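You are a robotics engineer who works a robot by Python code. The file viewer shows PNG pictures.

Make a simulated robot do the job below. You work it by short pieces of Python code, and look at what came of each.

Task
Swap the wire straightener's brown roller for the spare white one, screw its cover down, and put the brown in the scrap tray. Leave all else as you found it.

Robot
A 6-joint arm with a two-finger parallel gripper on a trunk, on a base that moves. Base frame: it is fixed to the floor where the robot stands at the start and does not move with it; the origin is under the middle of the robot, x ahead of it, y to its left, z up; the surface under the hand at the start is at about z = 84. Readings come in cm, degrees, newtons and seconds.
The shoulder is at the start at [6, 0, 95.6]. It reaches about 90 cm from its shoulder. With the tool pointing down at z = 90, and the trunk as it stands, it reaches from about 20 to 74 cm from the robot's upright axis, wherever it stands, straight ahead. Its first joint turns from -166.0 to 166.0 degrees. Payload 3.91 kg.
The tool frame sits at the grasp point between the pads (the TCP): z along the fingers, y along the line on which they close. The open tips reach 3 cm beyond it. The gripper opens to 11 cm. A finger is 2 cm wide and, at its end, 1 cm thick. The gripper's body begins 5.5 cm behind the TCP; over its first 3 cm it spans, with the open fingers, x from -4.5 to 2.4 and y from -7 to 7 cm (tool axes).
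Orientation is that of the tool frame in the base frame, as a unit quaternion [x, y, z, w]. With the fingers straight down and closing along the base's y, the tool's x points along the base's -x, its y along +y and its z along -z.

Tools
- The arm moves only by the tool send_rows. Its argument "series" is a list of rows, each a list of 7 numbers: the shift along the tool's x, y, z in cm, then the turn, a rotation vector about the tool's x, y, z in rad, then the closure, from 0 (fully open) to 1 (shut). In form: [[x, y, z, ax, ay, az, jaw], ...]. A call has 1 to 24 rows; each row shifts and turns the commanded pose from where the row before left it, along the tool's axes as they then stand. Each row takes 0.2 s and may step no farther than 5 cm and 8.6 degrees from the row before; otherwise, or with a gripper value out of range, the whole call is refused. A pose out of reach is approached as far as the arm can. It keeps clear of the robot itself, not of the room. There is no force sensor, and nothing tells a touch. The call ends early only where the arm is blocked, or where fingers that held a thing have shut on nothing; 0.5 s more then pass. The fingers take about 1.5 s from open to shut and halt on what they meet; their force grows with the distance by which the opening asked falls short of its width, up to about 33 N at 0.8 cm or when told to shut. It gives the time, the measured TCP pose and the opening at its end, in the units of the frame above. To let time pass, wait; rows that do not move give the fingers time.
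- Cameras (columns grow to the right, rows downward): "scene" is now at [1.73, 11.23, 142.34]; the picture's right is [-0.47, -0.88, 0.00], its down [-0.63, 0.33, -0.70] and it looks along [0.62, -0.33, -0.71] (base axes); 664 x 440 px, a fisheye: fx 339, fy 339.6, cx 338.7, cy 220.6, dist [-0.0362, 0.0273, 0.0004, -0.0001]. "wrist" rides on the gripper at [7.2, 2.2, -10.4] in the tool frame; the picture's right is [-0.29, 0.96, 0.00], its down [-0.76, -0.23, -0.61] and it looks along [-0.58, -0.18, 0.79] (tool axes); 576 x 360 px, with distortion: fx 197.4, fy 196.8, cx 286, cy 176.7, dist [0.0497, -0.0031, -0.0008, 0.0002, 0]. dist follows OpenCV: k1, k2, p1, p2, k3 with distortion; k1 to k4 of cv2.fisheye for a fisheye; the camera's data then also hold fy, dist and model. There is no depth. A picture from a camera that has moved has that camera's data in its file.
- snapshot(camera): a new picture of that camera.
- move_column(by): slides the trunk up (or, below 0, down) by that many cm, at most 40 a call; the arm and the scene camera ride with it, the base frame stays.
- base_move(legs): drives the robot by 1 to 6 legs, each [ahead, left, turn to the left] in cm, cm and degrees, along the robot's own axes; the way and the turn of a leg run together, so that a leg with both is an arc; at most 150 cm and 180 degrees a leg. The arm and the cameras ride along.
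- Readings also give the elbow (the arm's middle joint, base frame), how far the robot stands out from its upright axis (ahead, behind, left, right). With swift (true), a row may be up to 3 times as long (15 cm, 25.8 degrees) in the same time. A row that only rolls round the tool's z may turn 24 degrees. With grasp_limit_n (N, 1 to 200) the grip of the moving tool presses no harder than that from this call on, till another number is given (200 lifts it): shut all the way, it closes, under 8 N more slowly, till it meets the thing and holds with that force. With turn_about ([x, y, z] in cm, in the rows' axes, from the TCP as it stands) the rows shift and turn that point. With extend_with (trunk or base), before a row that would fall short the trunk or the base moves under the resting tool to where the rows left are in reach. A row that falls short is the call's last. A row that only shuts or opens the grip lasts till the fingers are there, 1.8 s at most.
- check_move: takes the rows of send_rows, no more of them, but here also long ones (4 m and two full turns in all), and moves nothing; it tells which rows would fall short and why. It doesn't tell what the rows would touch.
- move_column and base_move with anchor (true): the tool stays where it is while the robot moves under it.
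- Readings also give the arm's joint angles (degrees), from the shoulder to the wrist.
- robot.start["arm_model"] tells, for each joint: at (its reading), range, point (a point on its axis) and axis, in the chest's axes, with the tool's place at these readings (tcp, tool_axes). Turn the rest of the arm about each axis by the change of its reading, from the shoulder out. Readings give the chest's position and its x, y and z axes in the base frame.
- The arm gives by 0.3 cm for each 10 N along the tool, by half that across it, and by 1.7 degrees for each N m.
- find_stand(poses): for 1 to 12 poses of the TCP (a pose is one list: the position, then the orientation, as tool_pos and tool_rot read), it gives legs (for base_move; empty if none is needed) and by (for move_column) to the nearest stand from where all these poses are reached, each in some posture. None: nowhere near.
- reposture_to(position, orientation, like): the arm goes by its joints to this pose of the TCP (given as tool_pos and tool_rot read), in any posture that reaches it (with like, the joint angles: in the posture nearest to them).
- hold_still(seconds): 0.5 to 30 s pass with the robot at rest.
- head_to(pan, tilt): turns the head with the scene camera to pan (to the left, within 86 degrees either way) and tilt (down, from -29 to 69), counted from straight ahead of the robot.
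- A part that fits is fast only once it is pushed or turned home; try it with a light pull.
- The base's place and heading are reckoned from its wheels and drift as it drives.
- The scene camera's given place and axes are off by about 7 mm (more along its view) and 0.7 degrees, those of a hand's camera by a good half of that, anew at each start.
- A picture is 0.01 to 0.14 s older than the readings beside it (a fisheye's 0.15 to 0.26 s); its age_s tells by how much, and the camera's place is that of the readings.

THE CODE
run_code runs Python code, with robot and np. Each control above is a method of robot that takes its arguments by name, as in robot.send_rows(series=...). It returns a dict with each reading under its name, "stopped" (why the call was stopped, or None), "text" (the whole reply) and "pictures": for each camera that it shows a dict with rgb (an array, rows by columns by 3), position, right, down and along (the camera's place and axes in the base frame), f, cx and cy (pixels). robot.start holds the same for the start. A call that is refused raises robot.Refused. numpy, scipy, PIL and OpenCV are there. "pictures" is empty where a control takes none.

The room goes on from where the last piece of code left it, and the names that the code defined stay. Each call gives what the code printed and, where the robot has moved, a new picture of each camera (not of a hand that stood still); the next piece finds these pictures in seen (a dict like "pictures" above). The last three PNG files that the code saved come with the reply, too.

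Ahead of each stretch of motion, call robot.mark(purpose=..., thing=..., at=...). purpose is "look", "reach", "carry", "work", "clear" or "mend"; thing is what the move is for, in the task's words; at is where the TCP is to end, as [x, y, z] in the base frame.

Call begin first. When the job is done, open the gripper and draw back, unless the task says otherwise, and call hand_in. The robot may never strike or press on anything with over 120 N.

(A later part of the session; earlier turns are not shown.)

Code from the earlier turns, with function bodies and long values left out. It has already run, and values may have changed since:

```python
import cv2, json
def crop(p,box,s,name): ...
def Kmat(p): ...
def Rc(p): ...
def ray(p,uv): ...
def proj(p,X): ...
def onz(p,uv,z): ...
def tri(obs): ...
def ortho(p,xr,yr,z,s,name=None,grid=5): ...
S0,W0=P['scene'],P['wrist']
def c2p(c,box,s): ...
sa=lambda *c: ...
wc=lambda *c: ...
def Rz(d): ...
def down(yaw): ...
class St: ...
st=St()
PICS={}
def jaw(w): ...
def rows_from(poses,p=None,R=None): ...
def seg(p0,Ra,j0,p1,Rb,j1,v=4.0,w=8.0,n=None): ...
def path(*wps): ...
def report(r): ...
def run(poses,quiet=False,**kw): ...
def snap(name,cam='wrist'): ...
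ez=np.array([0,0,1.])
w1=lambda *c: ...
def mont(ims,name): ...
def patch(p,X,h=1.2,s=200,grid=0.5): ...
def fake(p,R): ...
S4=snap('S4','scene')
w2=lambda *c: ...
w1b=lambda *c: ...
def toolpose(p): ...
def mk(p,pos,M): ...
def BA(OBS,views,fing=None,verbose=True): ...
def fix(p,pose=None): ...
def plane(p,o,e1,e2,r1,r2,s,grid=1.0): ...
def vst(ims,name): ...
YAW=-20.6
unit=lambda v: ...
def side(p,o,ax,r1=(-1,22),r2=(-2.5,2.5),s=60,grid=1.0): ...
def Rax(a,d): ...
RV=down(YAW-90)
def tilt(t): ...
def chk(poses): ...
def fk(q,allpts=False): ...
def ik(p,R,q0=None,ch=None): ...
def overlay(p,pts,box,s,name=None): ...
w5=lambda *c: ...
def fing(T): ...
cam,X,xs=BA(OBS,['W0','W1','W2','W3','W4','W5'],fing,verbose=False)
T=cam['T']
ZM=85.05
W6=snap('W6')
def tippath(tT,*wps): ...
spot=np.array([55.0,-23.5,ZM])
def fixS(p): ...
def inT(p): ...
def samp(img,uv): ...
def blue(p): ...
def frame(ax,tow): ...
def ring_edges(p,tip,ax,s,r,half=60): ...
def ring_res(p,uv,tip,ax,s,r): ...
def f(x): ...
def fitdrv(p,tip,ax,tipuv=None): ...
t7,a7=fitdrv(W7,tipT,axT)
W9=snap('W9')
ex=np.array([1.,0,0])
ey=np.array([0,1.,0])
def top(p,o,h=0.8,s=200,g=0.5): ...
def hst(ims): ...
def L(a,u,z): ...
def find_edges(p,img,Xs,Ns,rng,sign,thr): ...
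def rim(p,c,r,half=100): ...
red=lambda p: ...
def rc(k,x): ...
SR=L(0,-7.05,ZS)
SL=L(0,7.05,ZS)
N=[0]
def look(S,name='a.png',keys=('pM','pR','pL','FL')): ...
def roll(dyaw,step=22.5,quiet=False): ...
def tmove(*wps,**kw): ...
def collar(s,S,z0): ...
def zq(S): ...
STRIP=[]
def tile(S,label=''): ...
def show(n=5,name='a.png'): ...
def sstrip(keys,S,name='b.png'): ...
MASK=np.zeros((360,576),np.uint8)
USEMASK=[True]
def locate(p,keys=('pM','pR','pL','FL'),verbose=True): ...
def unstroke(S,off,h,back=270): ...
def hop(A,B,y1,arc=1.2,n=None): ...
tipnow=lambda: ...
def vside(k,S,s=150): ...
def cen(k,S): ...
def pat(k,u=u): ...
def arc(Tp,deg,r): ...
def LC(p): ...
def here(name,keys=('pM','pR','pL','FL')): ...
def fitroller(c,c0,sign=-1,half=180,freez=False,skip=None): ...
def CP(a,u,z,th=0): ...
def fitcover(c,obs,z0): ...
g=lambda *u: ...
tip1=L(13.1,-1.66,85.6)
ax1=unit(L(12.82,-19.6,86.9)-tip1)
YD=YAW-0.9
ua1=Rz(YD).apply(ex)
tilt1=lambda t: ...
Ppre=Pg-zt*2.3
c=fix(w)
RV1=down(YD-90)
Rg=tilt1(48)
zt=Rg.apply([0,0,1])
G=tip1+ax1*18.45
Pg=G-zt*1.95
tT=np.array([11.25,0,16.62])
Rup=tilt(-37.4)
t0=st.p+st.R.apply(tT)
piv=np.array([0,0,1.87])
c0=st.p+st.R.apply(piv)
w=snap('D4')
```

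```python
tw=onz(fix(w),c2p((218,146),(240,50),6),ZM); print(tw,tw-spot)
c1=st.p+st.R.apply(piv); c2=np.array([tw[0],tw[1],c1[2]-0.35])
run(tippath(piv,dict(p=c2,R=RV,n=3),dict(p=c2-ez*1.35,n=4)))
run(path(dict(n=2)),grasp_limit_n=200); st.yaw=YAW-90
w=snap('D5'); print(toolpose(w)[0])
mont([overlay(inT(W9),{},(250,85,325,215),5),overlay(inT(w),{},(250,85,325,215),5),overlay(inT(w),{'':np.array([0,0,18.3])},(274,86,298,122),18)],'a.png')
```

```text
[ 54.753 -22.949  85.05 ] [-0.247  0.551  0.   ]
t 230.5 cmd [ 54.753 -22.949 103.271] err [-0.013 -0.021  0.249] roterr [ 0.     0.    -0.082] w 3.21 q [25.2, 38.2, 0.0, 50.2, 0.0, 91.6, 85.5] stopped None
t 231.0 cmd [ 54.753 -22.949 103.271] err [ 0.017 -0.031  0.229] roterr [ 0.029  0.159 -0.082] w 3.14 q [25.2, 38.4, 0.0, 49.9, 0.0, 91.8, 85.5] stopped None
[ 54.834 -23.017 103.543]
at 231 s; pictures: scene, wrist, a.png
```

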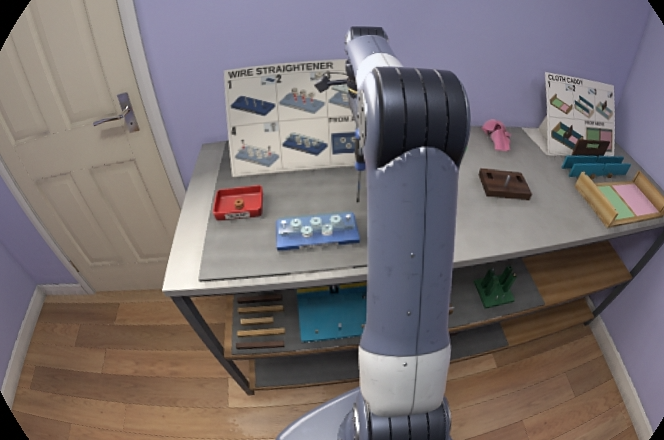

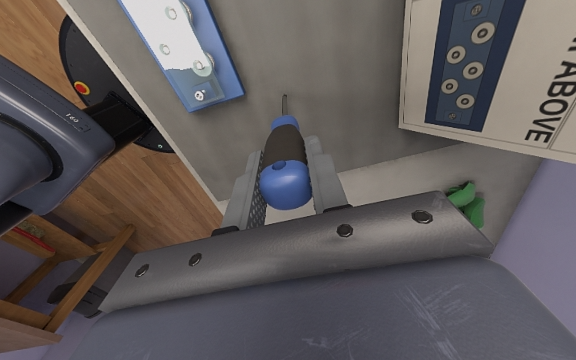

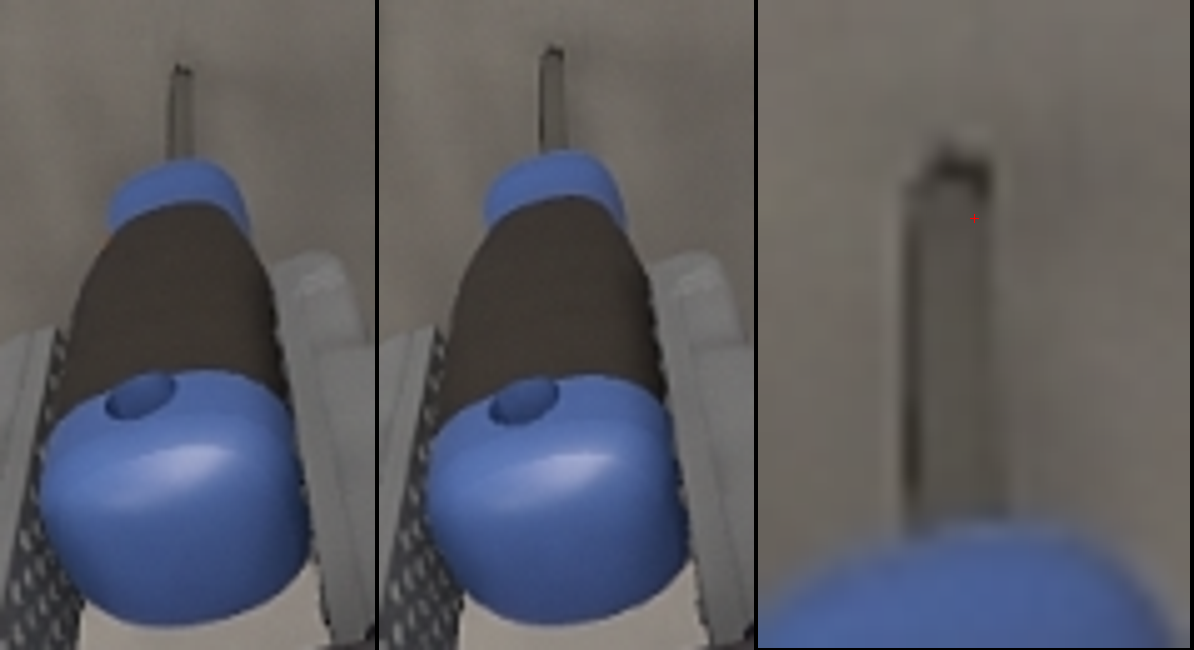

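```python
tipT=onz(T,(284.15,95.2),18.43); print(tipT); USEMASK[0]=True
MASK=cv2.dilate(MASK,np.ones((5,5),np.uint8))
robot.mark(purpose='carry',thing="screwdriver to the cover's right screw",at=(SR+ez*19.5).tolist())
t0=tipnow(); offR=np.array([0.05,0.08,0])
y0=st.yaw; y1=141.4; n=12; wps=[]
for i in range(1,n+1):
    t=i/n; s=np.clip((t-0.25)/0.7,0,1); s=s*s*(3-2*s); p=t0*(1-s)+(SR+offR)*s
    p[2]=np.interp(i,[0,1,2,3,5,9,11,12],[t0[2],t0[2]+1.5,t0[2]+4,90.8,91.8,91.8,90.9,90.35])
    wps.append(dict(p=p,yaw=y0+(y1-y0)*max(0,(i-1)/(n-1)),n=1))
tmove(*wps,swift=True); e=look(SR)
```

```text
[ 0.329 -0.097 18.43 ]
t 233.9 cmd [ 47.389 -15.597 108.78 ] err [-0.049  0.157 -0.08 ] roterr [ 0.038  0.108 -0.083] w 3.13 q [20.6, 21.4, 0.0, 65.8, 0.0, 93.0, -161.9] stopped None
loc [-0.099 -0.052  0.013 -0.11 ] n 92 med 0.0943572124743971
H43 tip-target [-0.13   0.123  1.093]  cmd tip-target [0.05 0.08 1.11]
at 234 s; pictures: scene, wrist, a.png
```

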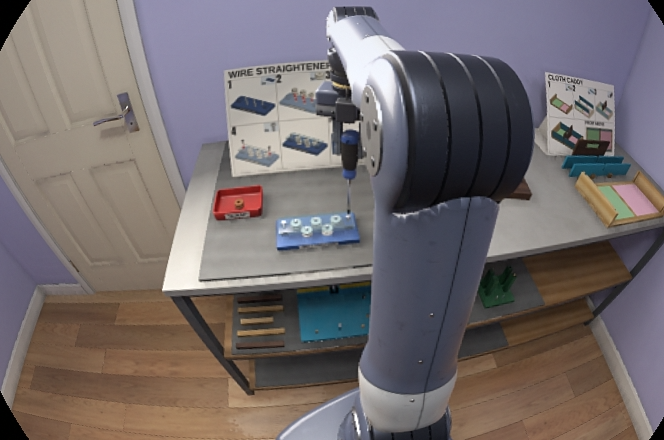

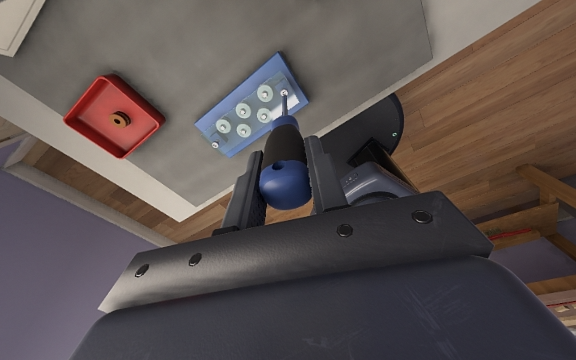

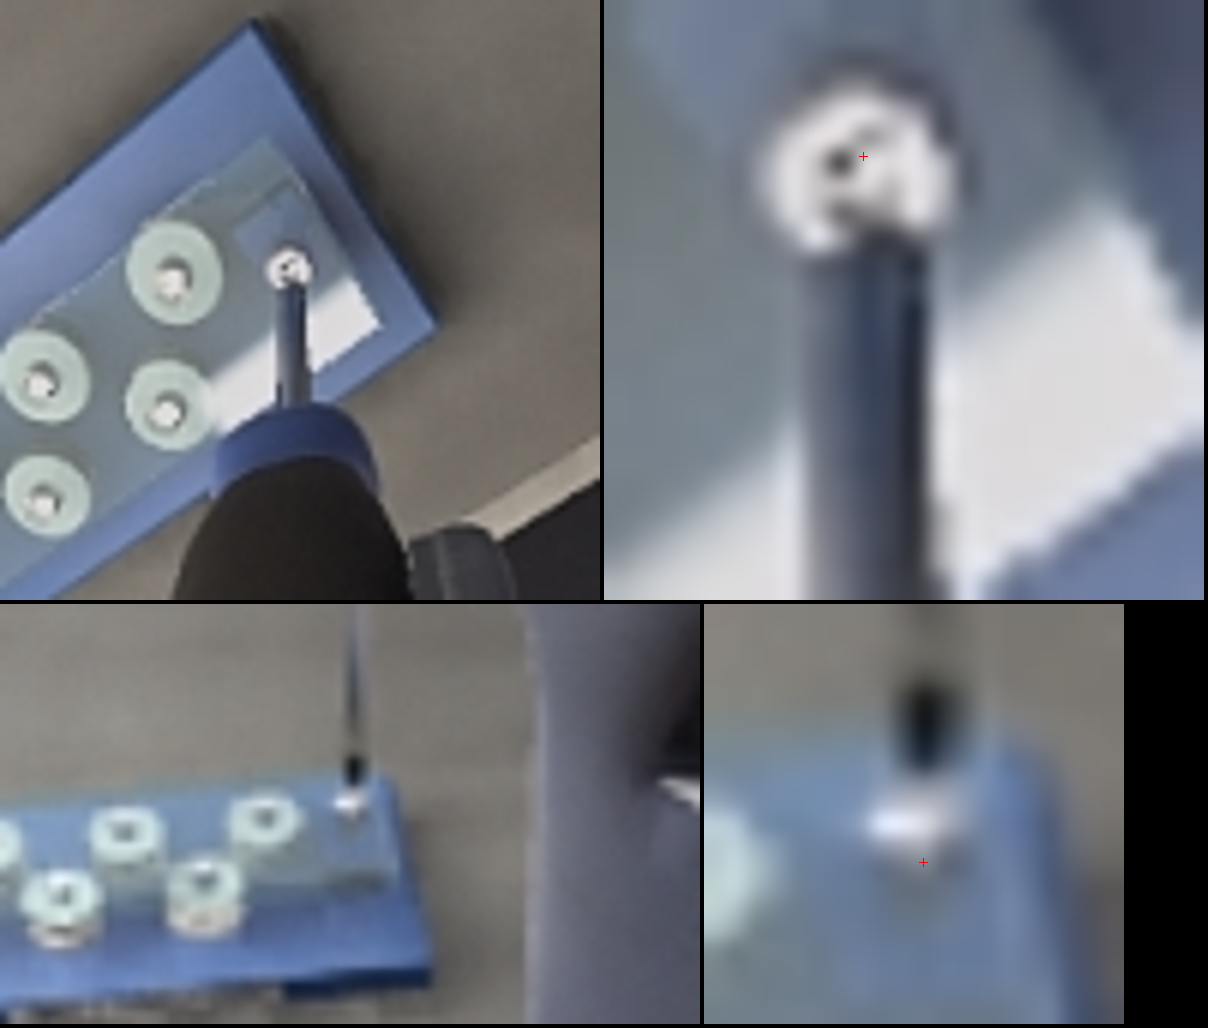

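```python
tipT=np.array([0.34,-0.11,18.43])
def tile(S,label=''):
    N[0]+=1; w=snap('H%d'%N[0]); q,R=locate(w,verbose=False); s=snap('HS%d'%N[0],'scene'); c=fix(w,(q,R)); t=q+R.apply(tipT)
    u=np.round(proj(fixS(S0),S)).astype(int)
    im=np.vstack([overlay(c,{'':S},(272,83,296,107),12),overlay(fixS(s),{'':S},(u[0]-8,u[1]-14,u[0]+8,u[1]+8),18)]); cv2.putText(im,'H%d %s'%(N[0],label),(2,14),0,0.5,(255,255,0),1)
    STRIP.append(im); print('  H%d'%N[0],label,'tip-S',t-S,'cmd',st.p+st.R.apply(tipT)-S,'yawerr',round(np.degrees((toolpose(w)[1]*st.R.inv()).as_rotvec())[2],2),'w',st.last['grip_width']); return t-S
robot.mark(purpose='work',thing="cover's right screw",at=(SR+ez*18.2).tolist())
offR=np.array([0.12,0.03,0])
tmove(dict(p=SR+offR+ez*0.6,n=1),dict(p=SR+offR+ez*0.06,n=3)); tile(SR,'seated')
roll(-274,18); tile(SR,'turned')
tmove(dict(p=SR+offR+ez*0.4,yaw=st.yaw+4,n=1),dict(p=SR+offR+ez*1.1,n=1)); tile(SR,'up'); show(3)
```

```text
t 235.0 cmd [ 47.443 -15.651 107.73 ] err [-0.053  0.021  0.26 ] roterr [ 0.216 -0.076  0.171] w 3.13 q [20.8, 21.4, 0.0, 67.1, 0.2, 91.4, -162.5] stopped None
  H44 seated tip-S [-0.025  0.045  0.373] cmd [0.12 0.03 0.06] yawerr 0.24 w 3.13
t 238.7 cmd [ 47.628 -16.102 107.73 ] err [-0.098 -0.008  0.15 ] roterr [ 0.151 -0.059  0.141] w 3.13 q [21.3, 21.9, 0.0, 66.6, 0.1, 91.5, 111.2] stopped None
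  H45 turned tip-S [-0.039 -0.005  0.296] cmd [0.12 0.03 0.06] yawerr 0.14 w 3.13
t 239.4 cmd [ 47.651 -16.111 108.77 ] err [0.109 0.161 0.06 ] roterr [-0.157 -0.203  0.192] w 3.13 q [21.1, 21.9, 0.0, 64.9, 0.0, 93.0, 107.3] stopped None
  H46 up tip-S [ 0.094 -0.002  1.252] cmd [0.12 0.03 1.1 ] yawerr 0.27 w 3.13
at 239 s; pictures: scene, wrist, a.png
```

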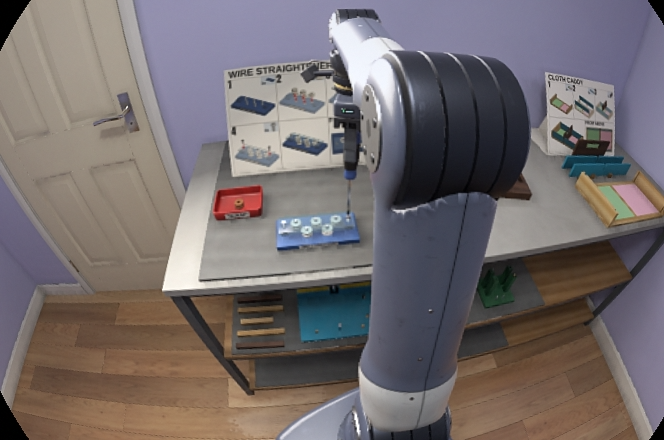

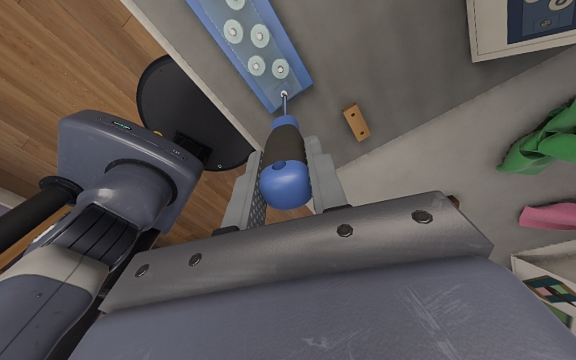

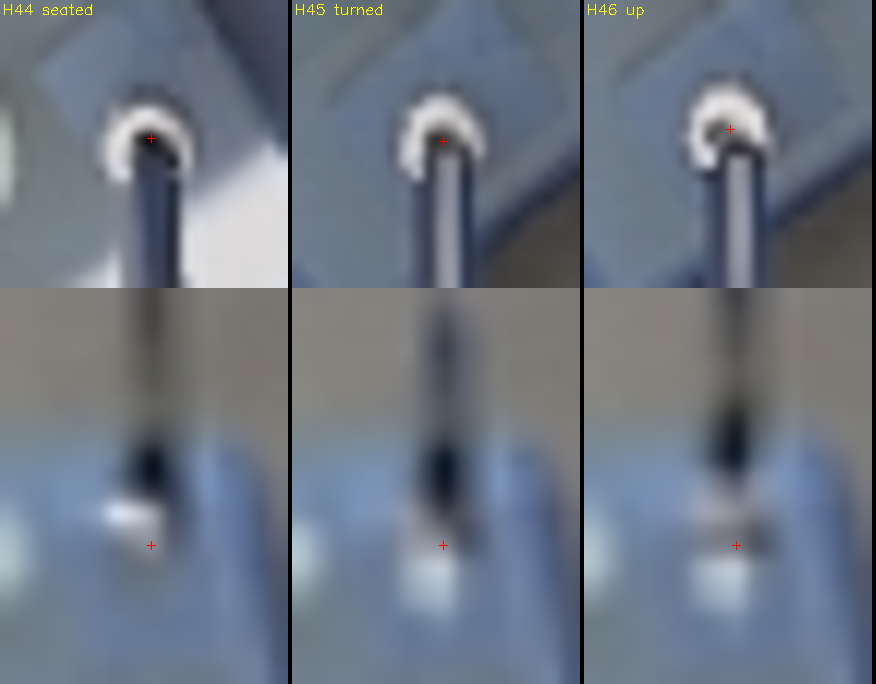

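```python
def instroke(S,off,h,back=270,turn=274,pre=0.42,step=22.9):
    if back: roll(back,quiet=True)
    e=tile(S,'hover'); STRIP.pop()
    cur=tipnow()-S; cur[2]=0; o=cur.copy()
    if np.hypot(*e[:2])>0.3: raise RuntimeError('off centre')
    if np.hypot(*e[:2])>0.07: o[:2]-=e[:2]*0.6
    tmove(dict(p=S+o+ez*(h+0.15),n=1),dict(p=S+o+ez*(h-pre),n=2),quiet=True); tile(S,'seated'); STRIP.pop()
    roll(-turn,step,quiet=True); tile(S,'turned'); STRIP.pop()
    tmove(dict(p=S+off+ez*(h-0.1),yaw=st.yaw+4,n=1),dict(p=S+off+ez*(h+0.6),n=1),quiet=True); tile(S,'up')
REFR=dict(zip([1,6,8,10,12,14,16,38],[0,.7,1.45,2.2,2.95,3.7,4.45,5.2]))
REFL=dict(zip([18,22,24,26,28,30,32,34,36],[0,.75,1.5,2.25,3,3.75,4.5,5.25,6]))
def which(k,S,REF):
    u=np.round(proj(fixS(S0),S)).astype(int); print('  match',k,{t:int(np.sqrt(np.mean((pat(a,u)[2:]-pat(k,u)[2:])**2))) for a,t in REF.items()})
which(46,SR,REFR)
for h in (0.36,0.30):
    instroke(SR,offR,h); which(N[0],SR,REFR)
show(3)
```

```text
match 46 {0: 21, 0.7: 23, 1.45: 23, 2.2: 17, 2.95: 27, 3.7: 5, 4.45: 13, 5.2: 21}
  H47 hover tip-S [-0.008  0.072  1.188] cmd [0.12 0.03 1.1 ] yawerr -0.05 w 3.13
  H48 seated tip-S [-0.004  0.06   0.292] cmd [ 0.125 -0.013 -0.06 ] yawerr 0.04 w 3.13
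  H49 turned tip-S [-0.071  0.016  0.205] cmd [ 0.125 -0.013 -0.06 ] yawerr -0.17 w 3.13
  H50 up tip-S [ 0.006 -0.074  1.023] cmd [0.12 0.03 0.96] yawerr 0.31 w 3.13
  match 50 {0: 18, 0.7: 19, 1.45: 22, 2.2: 18, 2.95: 26, 3.7: 9, 4.45: 15, 5.2: 24}
  H51 hover tip-S [0.039 0.043 1.065] cmd [0.12 0.03 0.96] yawerr 0.32 w 3.13
  H52 seated tip-S [-0.003  0.098  0.209] cmd [ 0.12  0.03 -0.12] yawerr 0.26 w 3.13
  H53 turned tip-S [-0.063  0.023  0.16 ] cmd [ 0.12  0.03 -0.12] yawerr -0.09 w 3.13
  H54 up tip-S [ 0.022 -0.053  0.938] cmd [0.12 0.03 0.9 ] yawerr 0.11 w 3.13
  match 54 {0: 15, 0.7: 19, 1.45: 11, 2.2: 10, 2.95: 5, 3.7: 20, 4.45: 17, 5.2: 19}
at 254 s; pictures: scene, wrist, a.png
```

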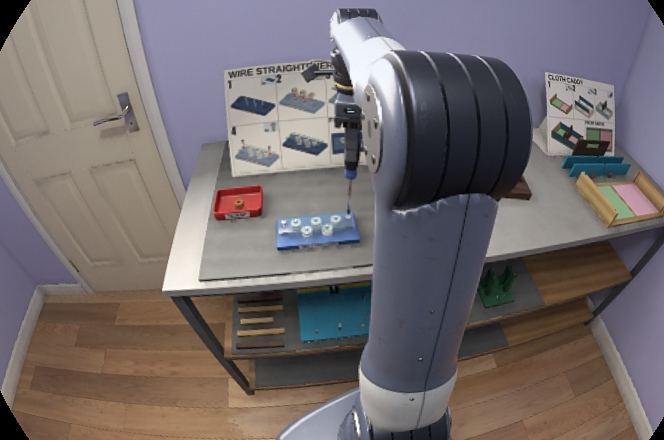

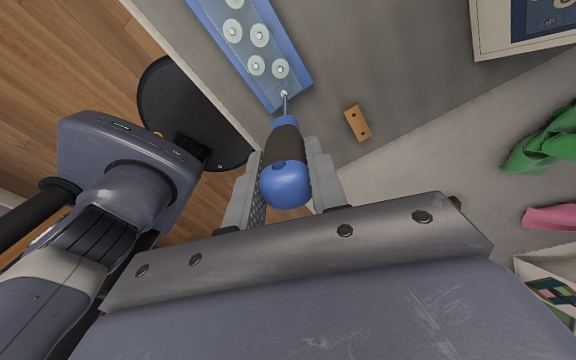

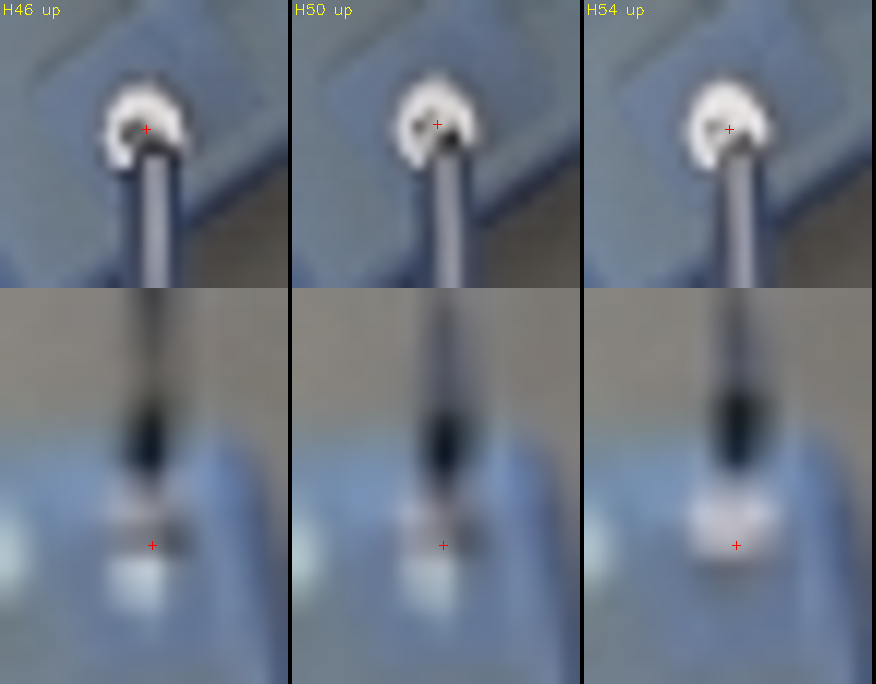

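```python
for h in (0.26,0.20):
    instroke(SR,offR,h); which(N[0],SR,REFR)
show(3,'b.png')
offL=np.array([0.14,0.03,0])
robot.mark(purpose='carry',thing="screwdriver to the cover's left screw",at=(SL+ez*19.5).tolist())
hop(tipnow(),SL+offL+ez*1.05,159.4); e=look(SL)
```

```text
H55 hover tip-S [ 0.039 -0.051  0.988] cmd [0.12 0.03 0.9 ] yawerr 0.45 w 3.13
  H56 seated tip-S [0.014 0.058 0.175] cmd [ 0.12  0.03 -0.16] yawerr 0.25 w 3.13
  H57 turned tip-S [-0.08   0.033  0.058] cmd [ 0.12  0.03 -0.16] yawerr 0.23 w 3.09
  H58 up tip-S [0.052 0.037 1.046] cmd [0.12 0.03 0.86] yawerr 0.3 w 3.09
  match 58 {0: 13, 0.7: 16, 1.45: 9, 2.2: 5, 2.95: 18, 3.7: 11, 4.45: 11, 5.2: 18}
  H59 hover tip-S [0.013 0.037 0.962] cmd [0.12 0.03 0.86] yawerr 0.07 w 3.09
  H60 seated tip-S [0.02  0.075 0.084] cmd [ 0.12  0.03 -0.22] yawerr 0.11 w 3.09
  H61 turned tip-S [-0.079  0.049 -0.02 ] cmd [ 0.12  0.03 -0.22] yawerr 0.32 w 3.09
  H62 up tip-S [-0.01  -0.016  0.892] cmd [0.12 0.03 0.8 ] yawerr 0.16 w 3.09
  match 62 {0: 13, 0.7: 16, 1.45: 4, 2.2: 9, 2.95: 15, 3.7: 19, 4.45: 17, 5.2: 21}
t 272.8 cmd [ 52.401  -2.562 108.72 ] err [-0.021  0.222  0.12 ] roterr [-0.133 -0.092  0.206] w 3.09 q [3.0, 24.9, 0.0, 60.9, 0.0, 94.1, -162.7] stopped None
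loc [-0.098 -0.041  0.025 -0.181] n 92 med 0.09812714147428528
H63 tip-target [0.038 0.144 1.187]  cmd tip-target [0.14 0.03 1.05]
at 273 s; pictures: scene, wrist, b.png, a.png
```

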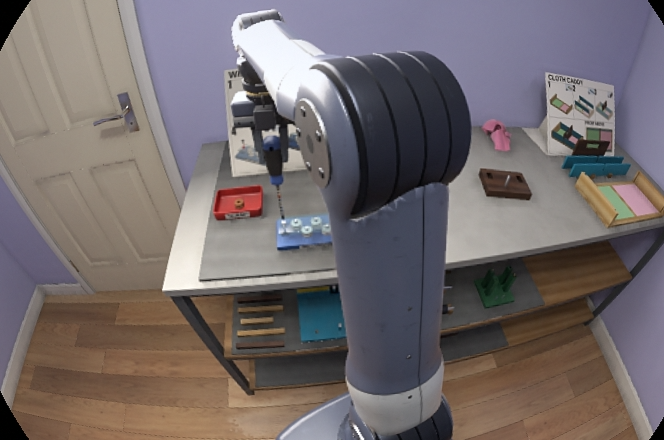

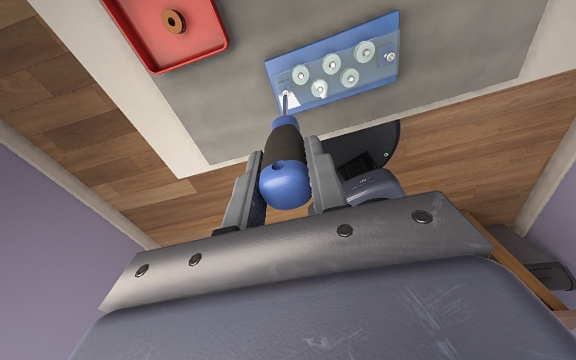

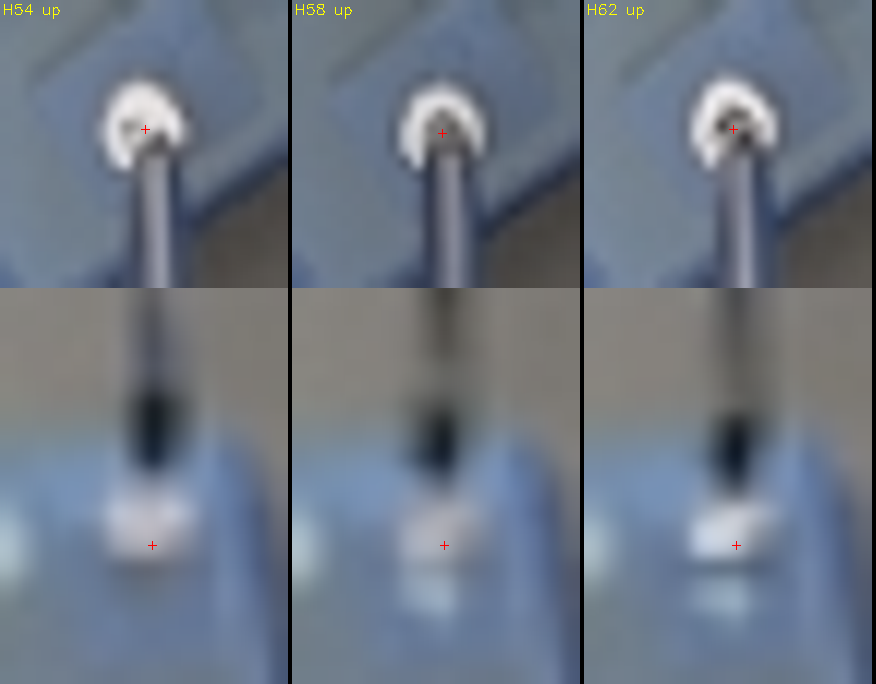

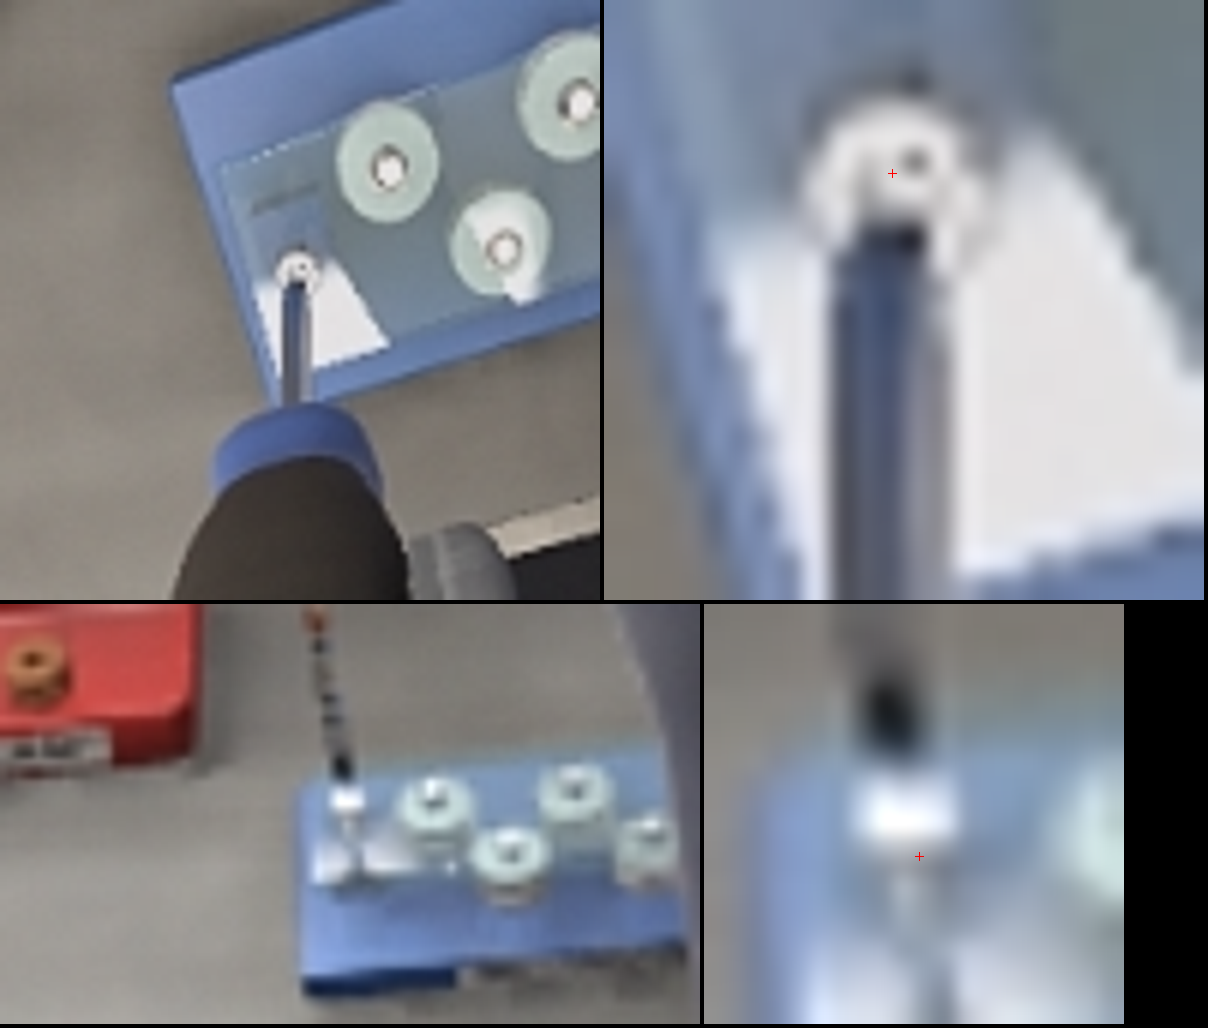

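```python
tipT=onz(T,(284.85,95.15),18.43); print(tipT)
robot.mark(purpose='work',thing="cover's left screw",at=(SL+ez*18.2).tolist())
offL=np.array([0.12,0.0,0])
for h in (0.47,0.39):
    instroke(SL,offL,h,back=0 if h>0.4 else 270,step=18 if h>0.4 else 22.9); which(N[0],SL,REFL)
show(2)
```

```text
[ 0.307 -0.003 18.43 ]
  H64 hover tip-S [-0.032  0.054  1.183] cmd [ 0.071 -0.059  1.05 ] yawerr 0.24 w 3.09
  H65 seated tip-S [-0.073  0.003  0.339] cmd [ 0.071 -0.059  0.05 ] yawerr 0.0 w 3.09
  H66 turned tip-S [-0.101 -0.128  0.212] cmd [ 0.071 -0.059  0.05 ] yawerr 0.2 w 3.09
  H67 up tip-S [-0.066  0.014  1.203] cmd [0.12 0.   1.07] yawerr 0.45 w 3.09
  match 67 {0: 24, 0.75: 20, 1.5: 15, 2.25: 15, 3: 33, 3.75: 9, 4.5: 12, 5.25: 12, 6: 13}
  H68 hover tip-S [0.006 0.105 1.189] cmd [0.12 0.   1.07] yawerr 0.25 w 3.09
  H69 seated tip-S [-0.076  0.009  0.261] cmd [ 0.116 -0.063 -0.03 ] yawerr 0.12 w 3.09
  H70 turned tip-S [-0.096 -0.102  0.197] cmd [ 0.116 -0.063 -0.03 ] yawerr 0.51 w 3.09
  H71 up tip-S [-0.055 -0.04   1.06 ] cmd [0.12 0.   0.99] yawerr 0.48 w 3.09
  match 71 {0: 38, 0.75: 37, 1.5: 27, 2.25: 25, 3: 10, 3.75: 36, 4.5: 39, 5.25: 39, 6: 42}
at 286 s; pictures: scene, wrist, a.png
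```

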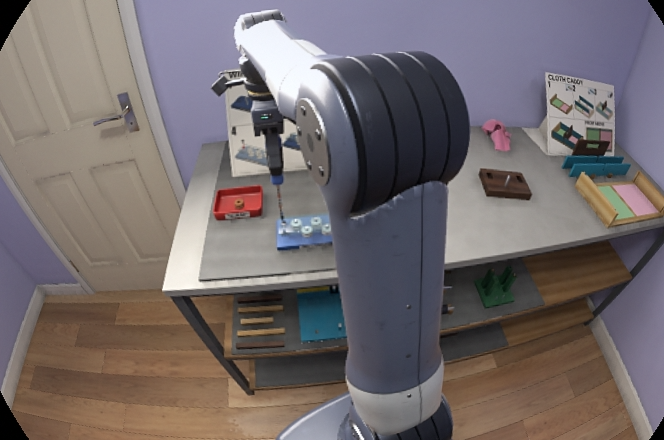

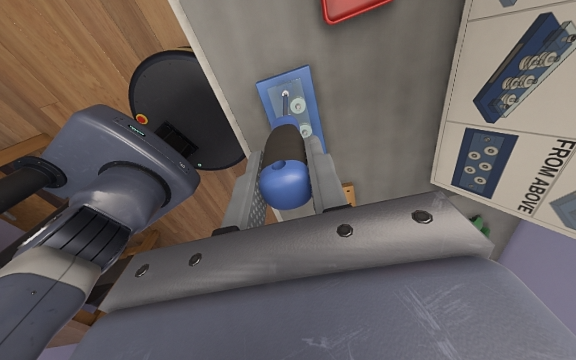

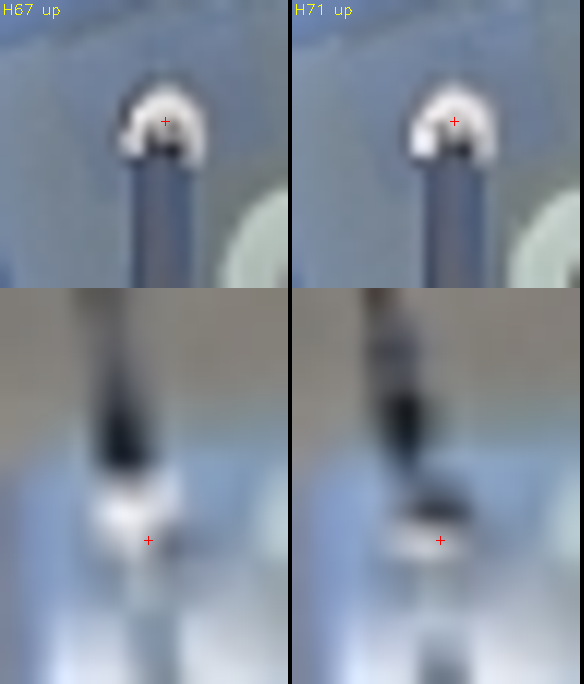

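```python
offL=np.array([0.15,0.03,0])
for h in (0.33,0.27,0.21):
    instroke(SL,offL,h); which(N[0],SL,REFL)
show(5)
```

```text
H72 hover tip-S [0.031 0.074 1.086] cmd [0.12 0.   0.99] yawerr 0.1 w 3.09
  H73 seated tip-S [-0.068  0.032  0.203] cmd [ 0.102 -0.044 -0.09 ] yawerr 0.15 w 3.09
  H74 turned tip-S [-0.112 -0.097  0.132] cmd [ 0.102 -0.044 -0.09 ] yawerr 0.49 w 3.09
  H75 up tip-S [ 0.026 -0.043  1.09 ] cmd [0.15 0.03 0.93] yawerr 0.34 w 3.09
  match 75 {0: 39, 0.75: 37, 1.5: 26, 2.25: 23, 3: 8, 3.75: 35, 4.5: 37, 5.25: 37, 6: 40}
  H76 hover tip-S [0.011 0.121 1.05 ] cmd [0.15 0.03 0.93] yawerr 0.43 w 3.09
  H77 seated tip-S [-0.077  0.003  0.12 ] cmd [ 0.144 -0.043 -0.15 ] yawerr 0.4 w 3.09
  H78 turned tip-S [-0.1   -0.096  0.03 ] cmd [ 0.144 -0.043 -0.15 ] yawerr 0.14 w 3.09
  H79 up tip-S [ 0.038 -0.001  0.916] cmd [0.15 0.03 0.87] yawerr 0.26 w 3.09
  match 79 {0: 32, 0.75: 26, 1.5: 11, 2.25: 3, 3: 24, 3.75: 17, 4.5: 18, 5.25: 19, 6: 22}
  H80 hover tip-S [0.069 0.064 0.978] cmd [0.15 0.03 0.87] yawerr 0.11 w 3.09
  H81 seated tip-S [-0.057  0.053  0.03 ] cmd [ 0.109 -0.008 -0.21 ] yawerr 0.31 w 3.09
  H82 turned tip-S [-0.118 -0.097 -0.048] cmd [ 0.109 -0.008 -0.21 ] yawerr 0.47 w 3.09
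  H83 up tip-S [-0.016  0.135  1.019] cmd [0.15 0.03 0.81] yawerr 0.38 w 3.09
  match 83 {0: 16, 0.75: 9, 1.5: 19, 2.25: 21, 3: 35, 3.75: 18, 4.5: 22, 5.25: 23, 6: 22}
at 308 s; pictures: scene, wrist, a.png
```

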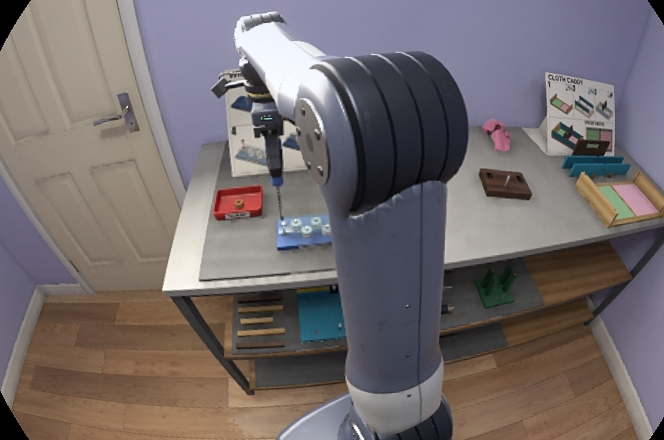

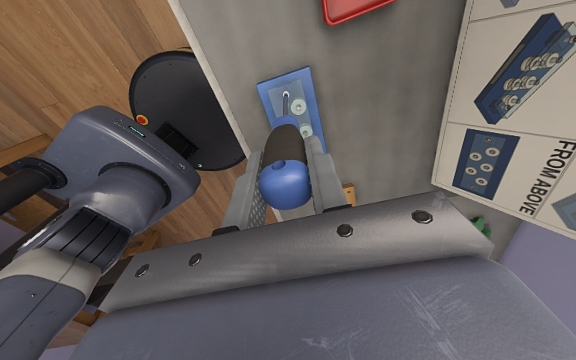

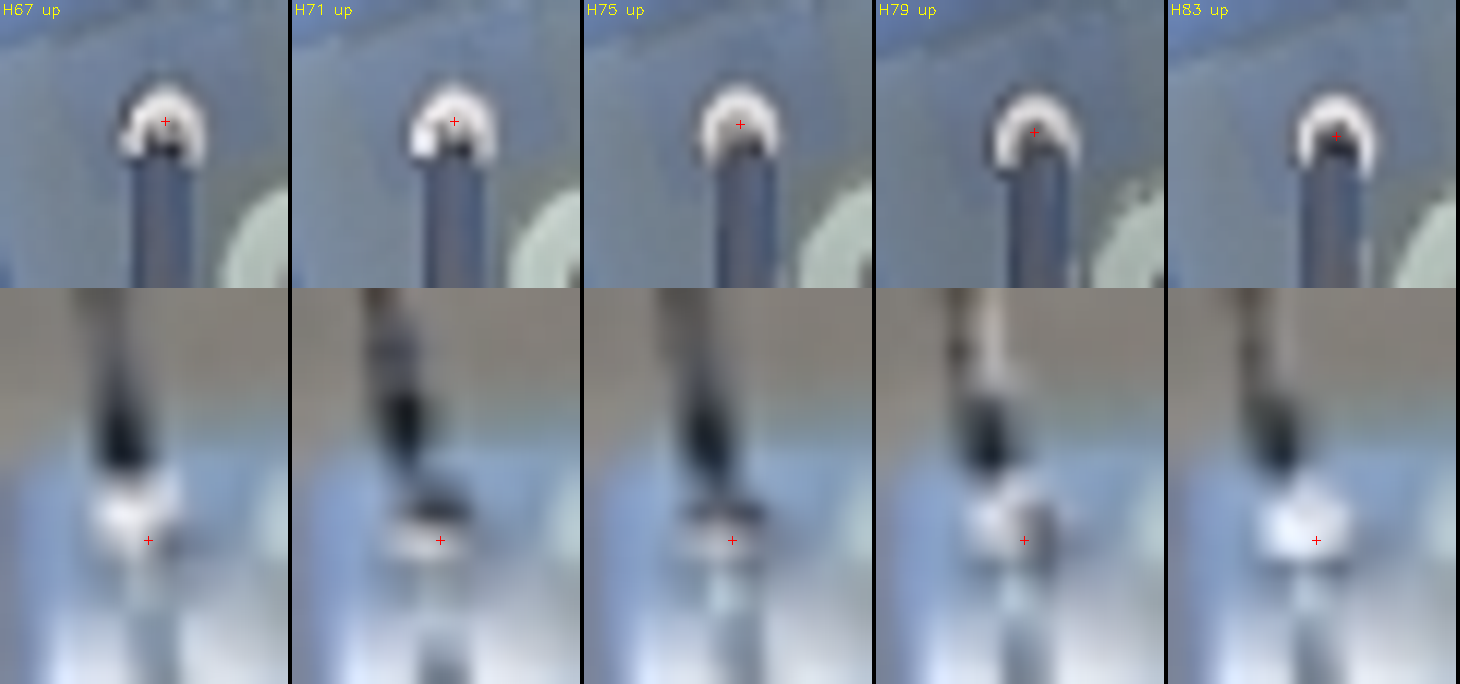

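```python
instroke(SL,offL,0.14); which(N[0],SL,REFL)
def baseshift(s):
    a=red(S4).astype(np.float32); b=red(s).astype(np.float32); out=[]
    for (x0,y0,x1,y1) in [(271,238,292,256)]:
        W=np.eye(2,3,dtype=np.float32); W[:,2]=[x0,y0]
        cc,W=cv2.findTransformECC(a[y0:y1,x0:x1],b,W,cv2.MOTION_TRANSLATION,(3,50,1e-5),None,1); out.append(W[:,2]-[x0,y0])
    return np.round(out[0],2)
def mon(S):
    e=tile(S,'%.0f'%st.yaw); w=PICS['H%d'%N[0]]; ye=np.degrees((toolpose(w)[1]*st.R.inv()).as_rotvec())[2]; bs=baseshift(PICS['HS%d'%N[0]]); print('     base',bs); return e,ye,st.last['grip_width'],np.abs(bs).max()
def seat(S,h,pre):
    e=tile(S,'hover'); STRIP.pop(); o=tipnow()-S; o[2]=0
    assert np.hypot(*e[:2])<0.3
    if np.hypot(*e[:2])>0.07: o[:2]-=e[:2]*0.6
    tmove(dict(p=S+o+ez*(h+0.15),n=1),dict(p=S+o+ez*(h-pre),n=2),quiet=True); return mon(S)
roll(270,quiet=True); m0=seat(SL,0.06,0.55)
for d in (135,30,20,15,15):
    roll(-d,20,quiet=True); m=mon(SL)
    if m[1]>0.9 or m[2]>m0[2]+0.06 or m[3]>0.5 or m[0][2]>m0[0][2]+0.12: break
show(5); mont([overlay(PICS['H%d'%i],{},(245,75,335,215),4) for i in (N[0]-2,N[0]-1,N[0])],'b.png')
```

```text
H84 hover tip-S [-0.029  0.072  0.868] cmd [0.15 0.03 0.81] yawerr 0.64 w 3.09
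  H85 seated tip-S [-0.027  0.05   0.006] cmd [ 0.167 -0.013 -0.28 ] yawerr 0.4 w 3.09
  H86 turned tip-S [-0.129 -0.058 -0.053] cmd [ 0.167 -0.013 -0.28 ] yawerr 0.43 w 3.09
  H87 up tip-S [ 0.031 -0.064  0.783] cmd [0.15 0.03 0.74] yawerr 0.34 w 3.09
  match 87 {0: 27, 0.75: 24, 1.5: 20, 2.25: 20, 3: 19, 3.75: 26, 4.5: 29, 5.25: 29, 6: 33}
  H88 hover tip-S [0.049 0.04  0.958] cmd [0.15 0.03 0.74] yawerr 0.35 w 3.09
  H89 159 tip-S [-0.038  0.063 -0.08 ] cmd [ 0.15  0.03 -0.49] yawerr 0.71 w 3.09
     base [ 0.16 -0.26]
  H90 24 tip-S [ 0.065 -0.053 -0.139] cmd [ 0.15  0.03 -0.49] yawerr 0.56 w 3.09
     base [ 0.07 -0.32]
  H91 -6 tip-S [ 0.045 -0.078 -0.113] cmd [ 0.15  0.03 -0.49] yawerr 0.5 w 3.09
     base [ 0.11 -0.27]
  H92 -26 tip-S [ 0.023 -0.105 -0.126] cmd [ 0.15  0.03 -0.49] yawerr 0.41 w 3.09
     base [ 0.14 -0.25]
  H93 -41 tip-S [ 0.006 -0.139 -0.205] cmd [ 0.15  0.03 -0.49] yawerr 0.91 w 3.09
     base [ 0.1 -0.3]
at 323 s; pictures: scene, wrist, a.png, b.png
```

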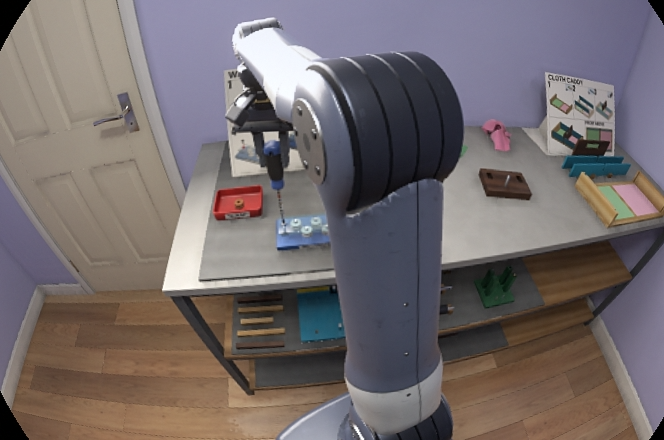

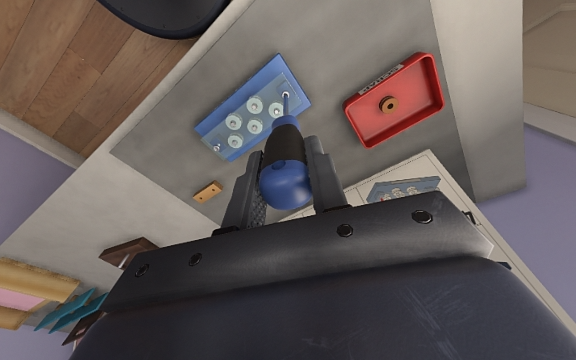

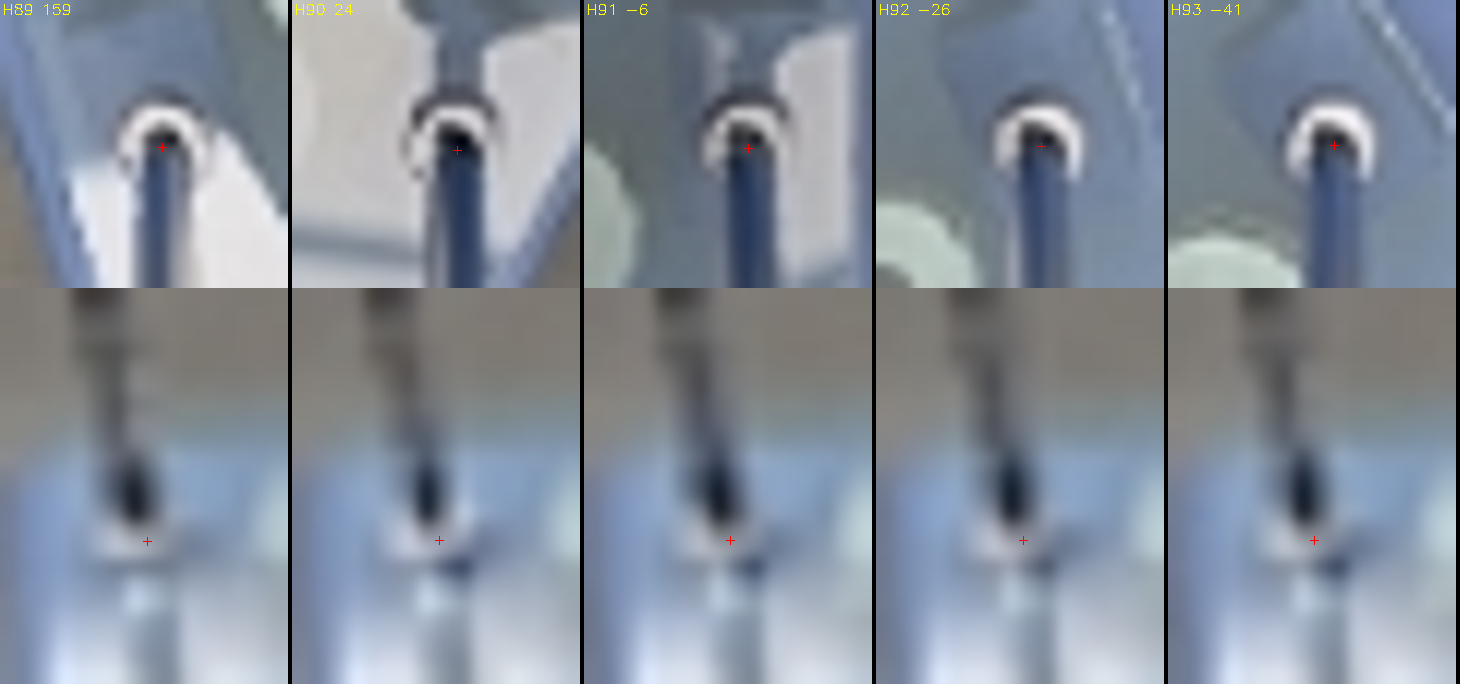

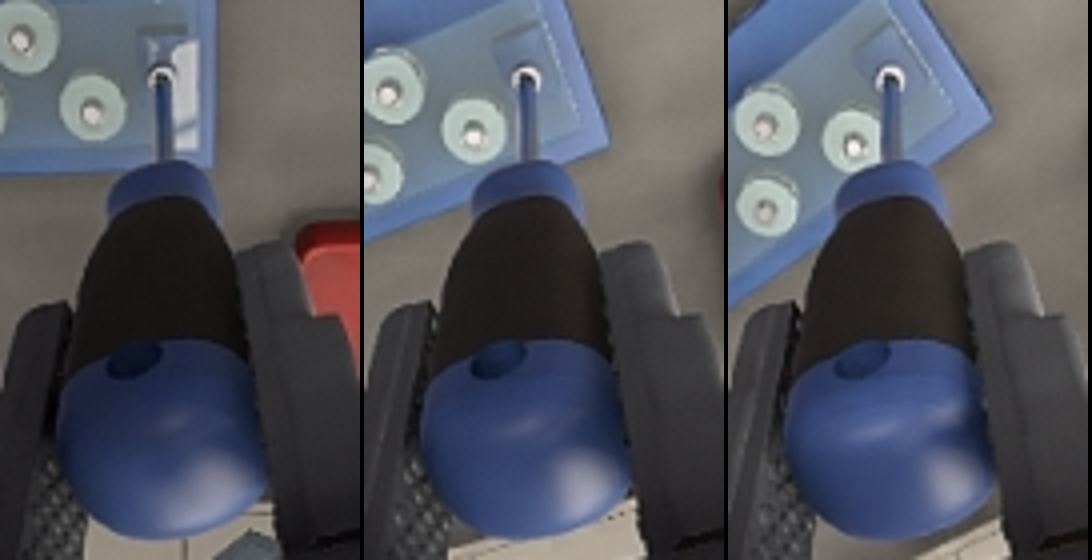

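```python
def holepos(w):
    a=np.asarray(w['rgb'])[...,2].astype(np.float32); ref=np.asarray(PICS['H91']['rgb'])[...,2].astype(np.float32)
    hp=lambda i:i-cv2.GaussianBlur(i,(0,0),3); W=np.eye(2,3,dtype=np.float32); W[:,2]=[270,163]
    try: cc,W=cv2.findTransformECC(hp(ref)[163:173,270:288],hp(a),W,cv2.MOTION_TRANSLATION,(3,50,1e-5),None,1)
    except Exception: return None
    return np.round(W[:,2]-[270,163],2)
def steps(S,ds,m0,yl=1.1):
    for d in ds:
        roll(-d,15,quiet=True); m=mon(S); print('     hole',holepos(PICS['H%d'%N[0]]))
        if m[1]>yl or m[2]>m0[2]+0.05 or m[3]>0.6 or m[0][2]>m0[0][2]+0.05: break
    show(5); mont([overlay(PICS['H%d'%i],{},(245,75,335,215),4) for i in (N[0]-2,N[0]-1,N[0])],'b.png')
steps(SL,[15]*8,m0)
```

```text
H94 -56 tip-S [-0.018 -0.14  -0.233] cmd [ 0.15  0.03 -0.49] yawerr 1.34 w 3.09
     base [ 0.07 -0.29]
     hole [-0.13  0.65]
at 324 s; pictures: scene, wrist, a.png, b.png
```

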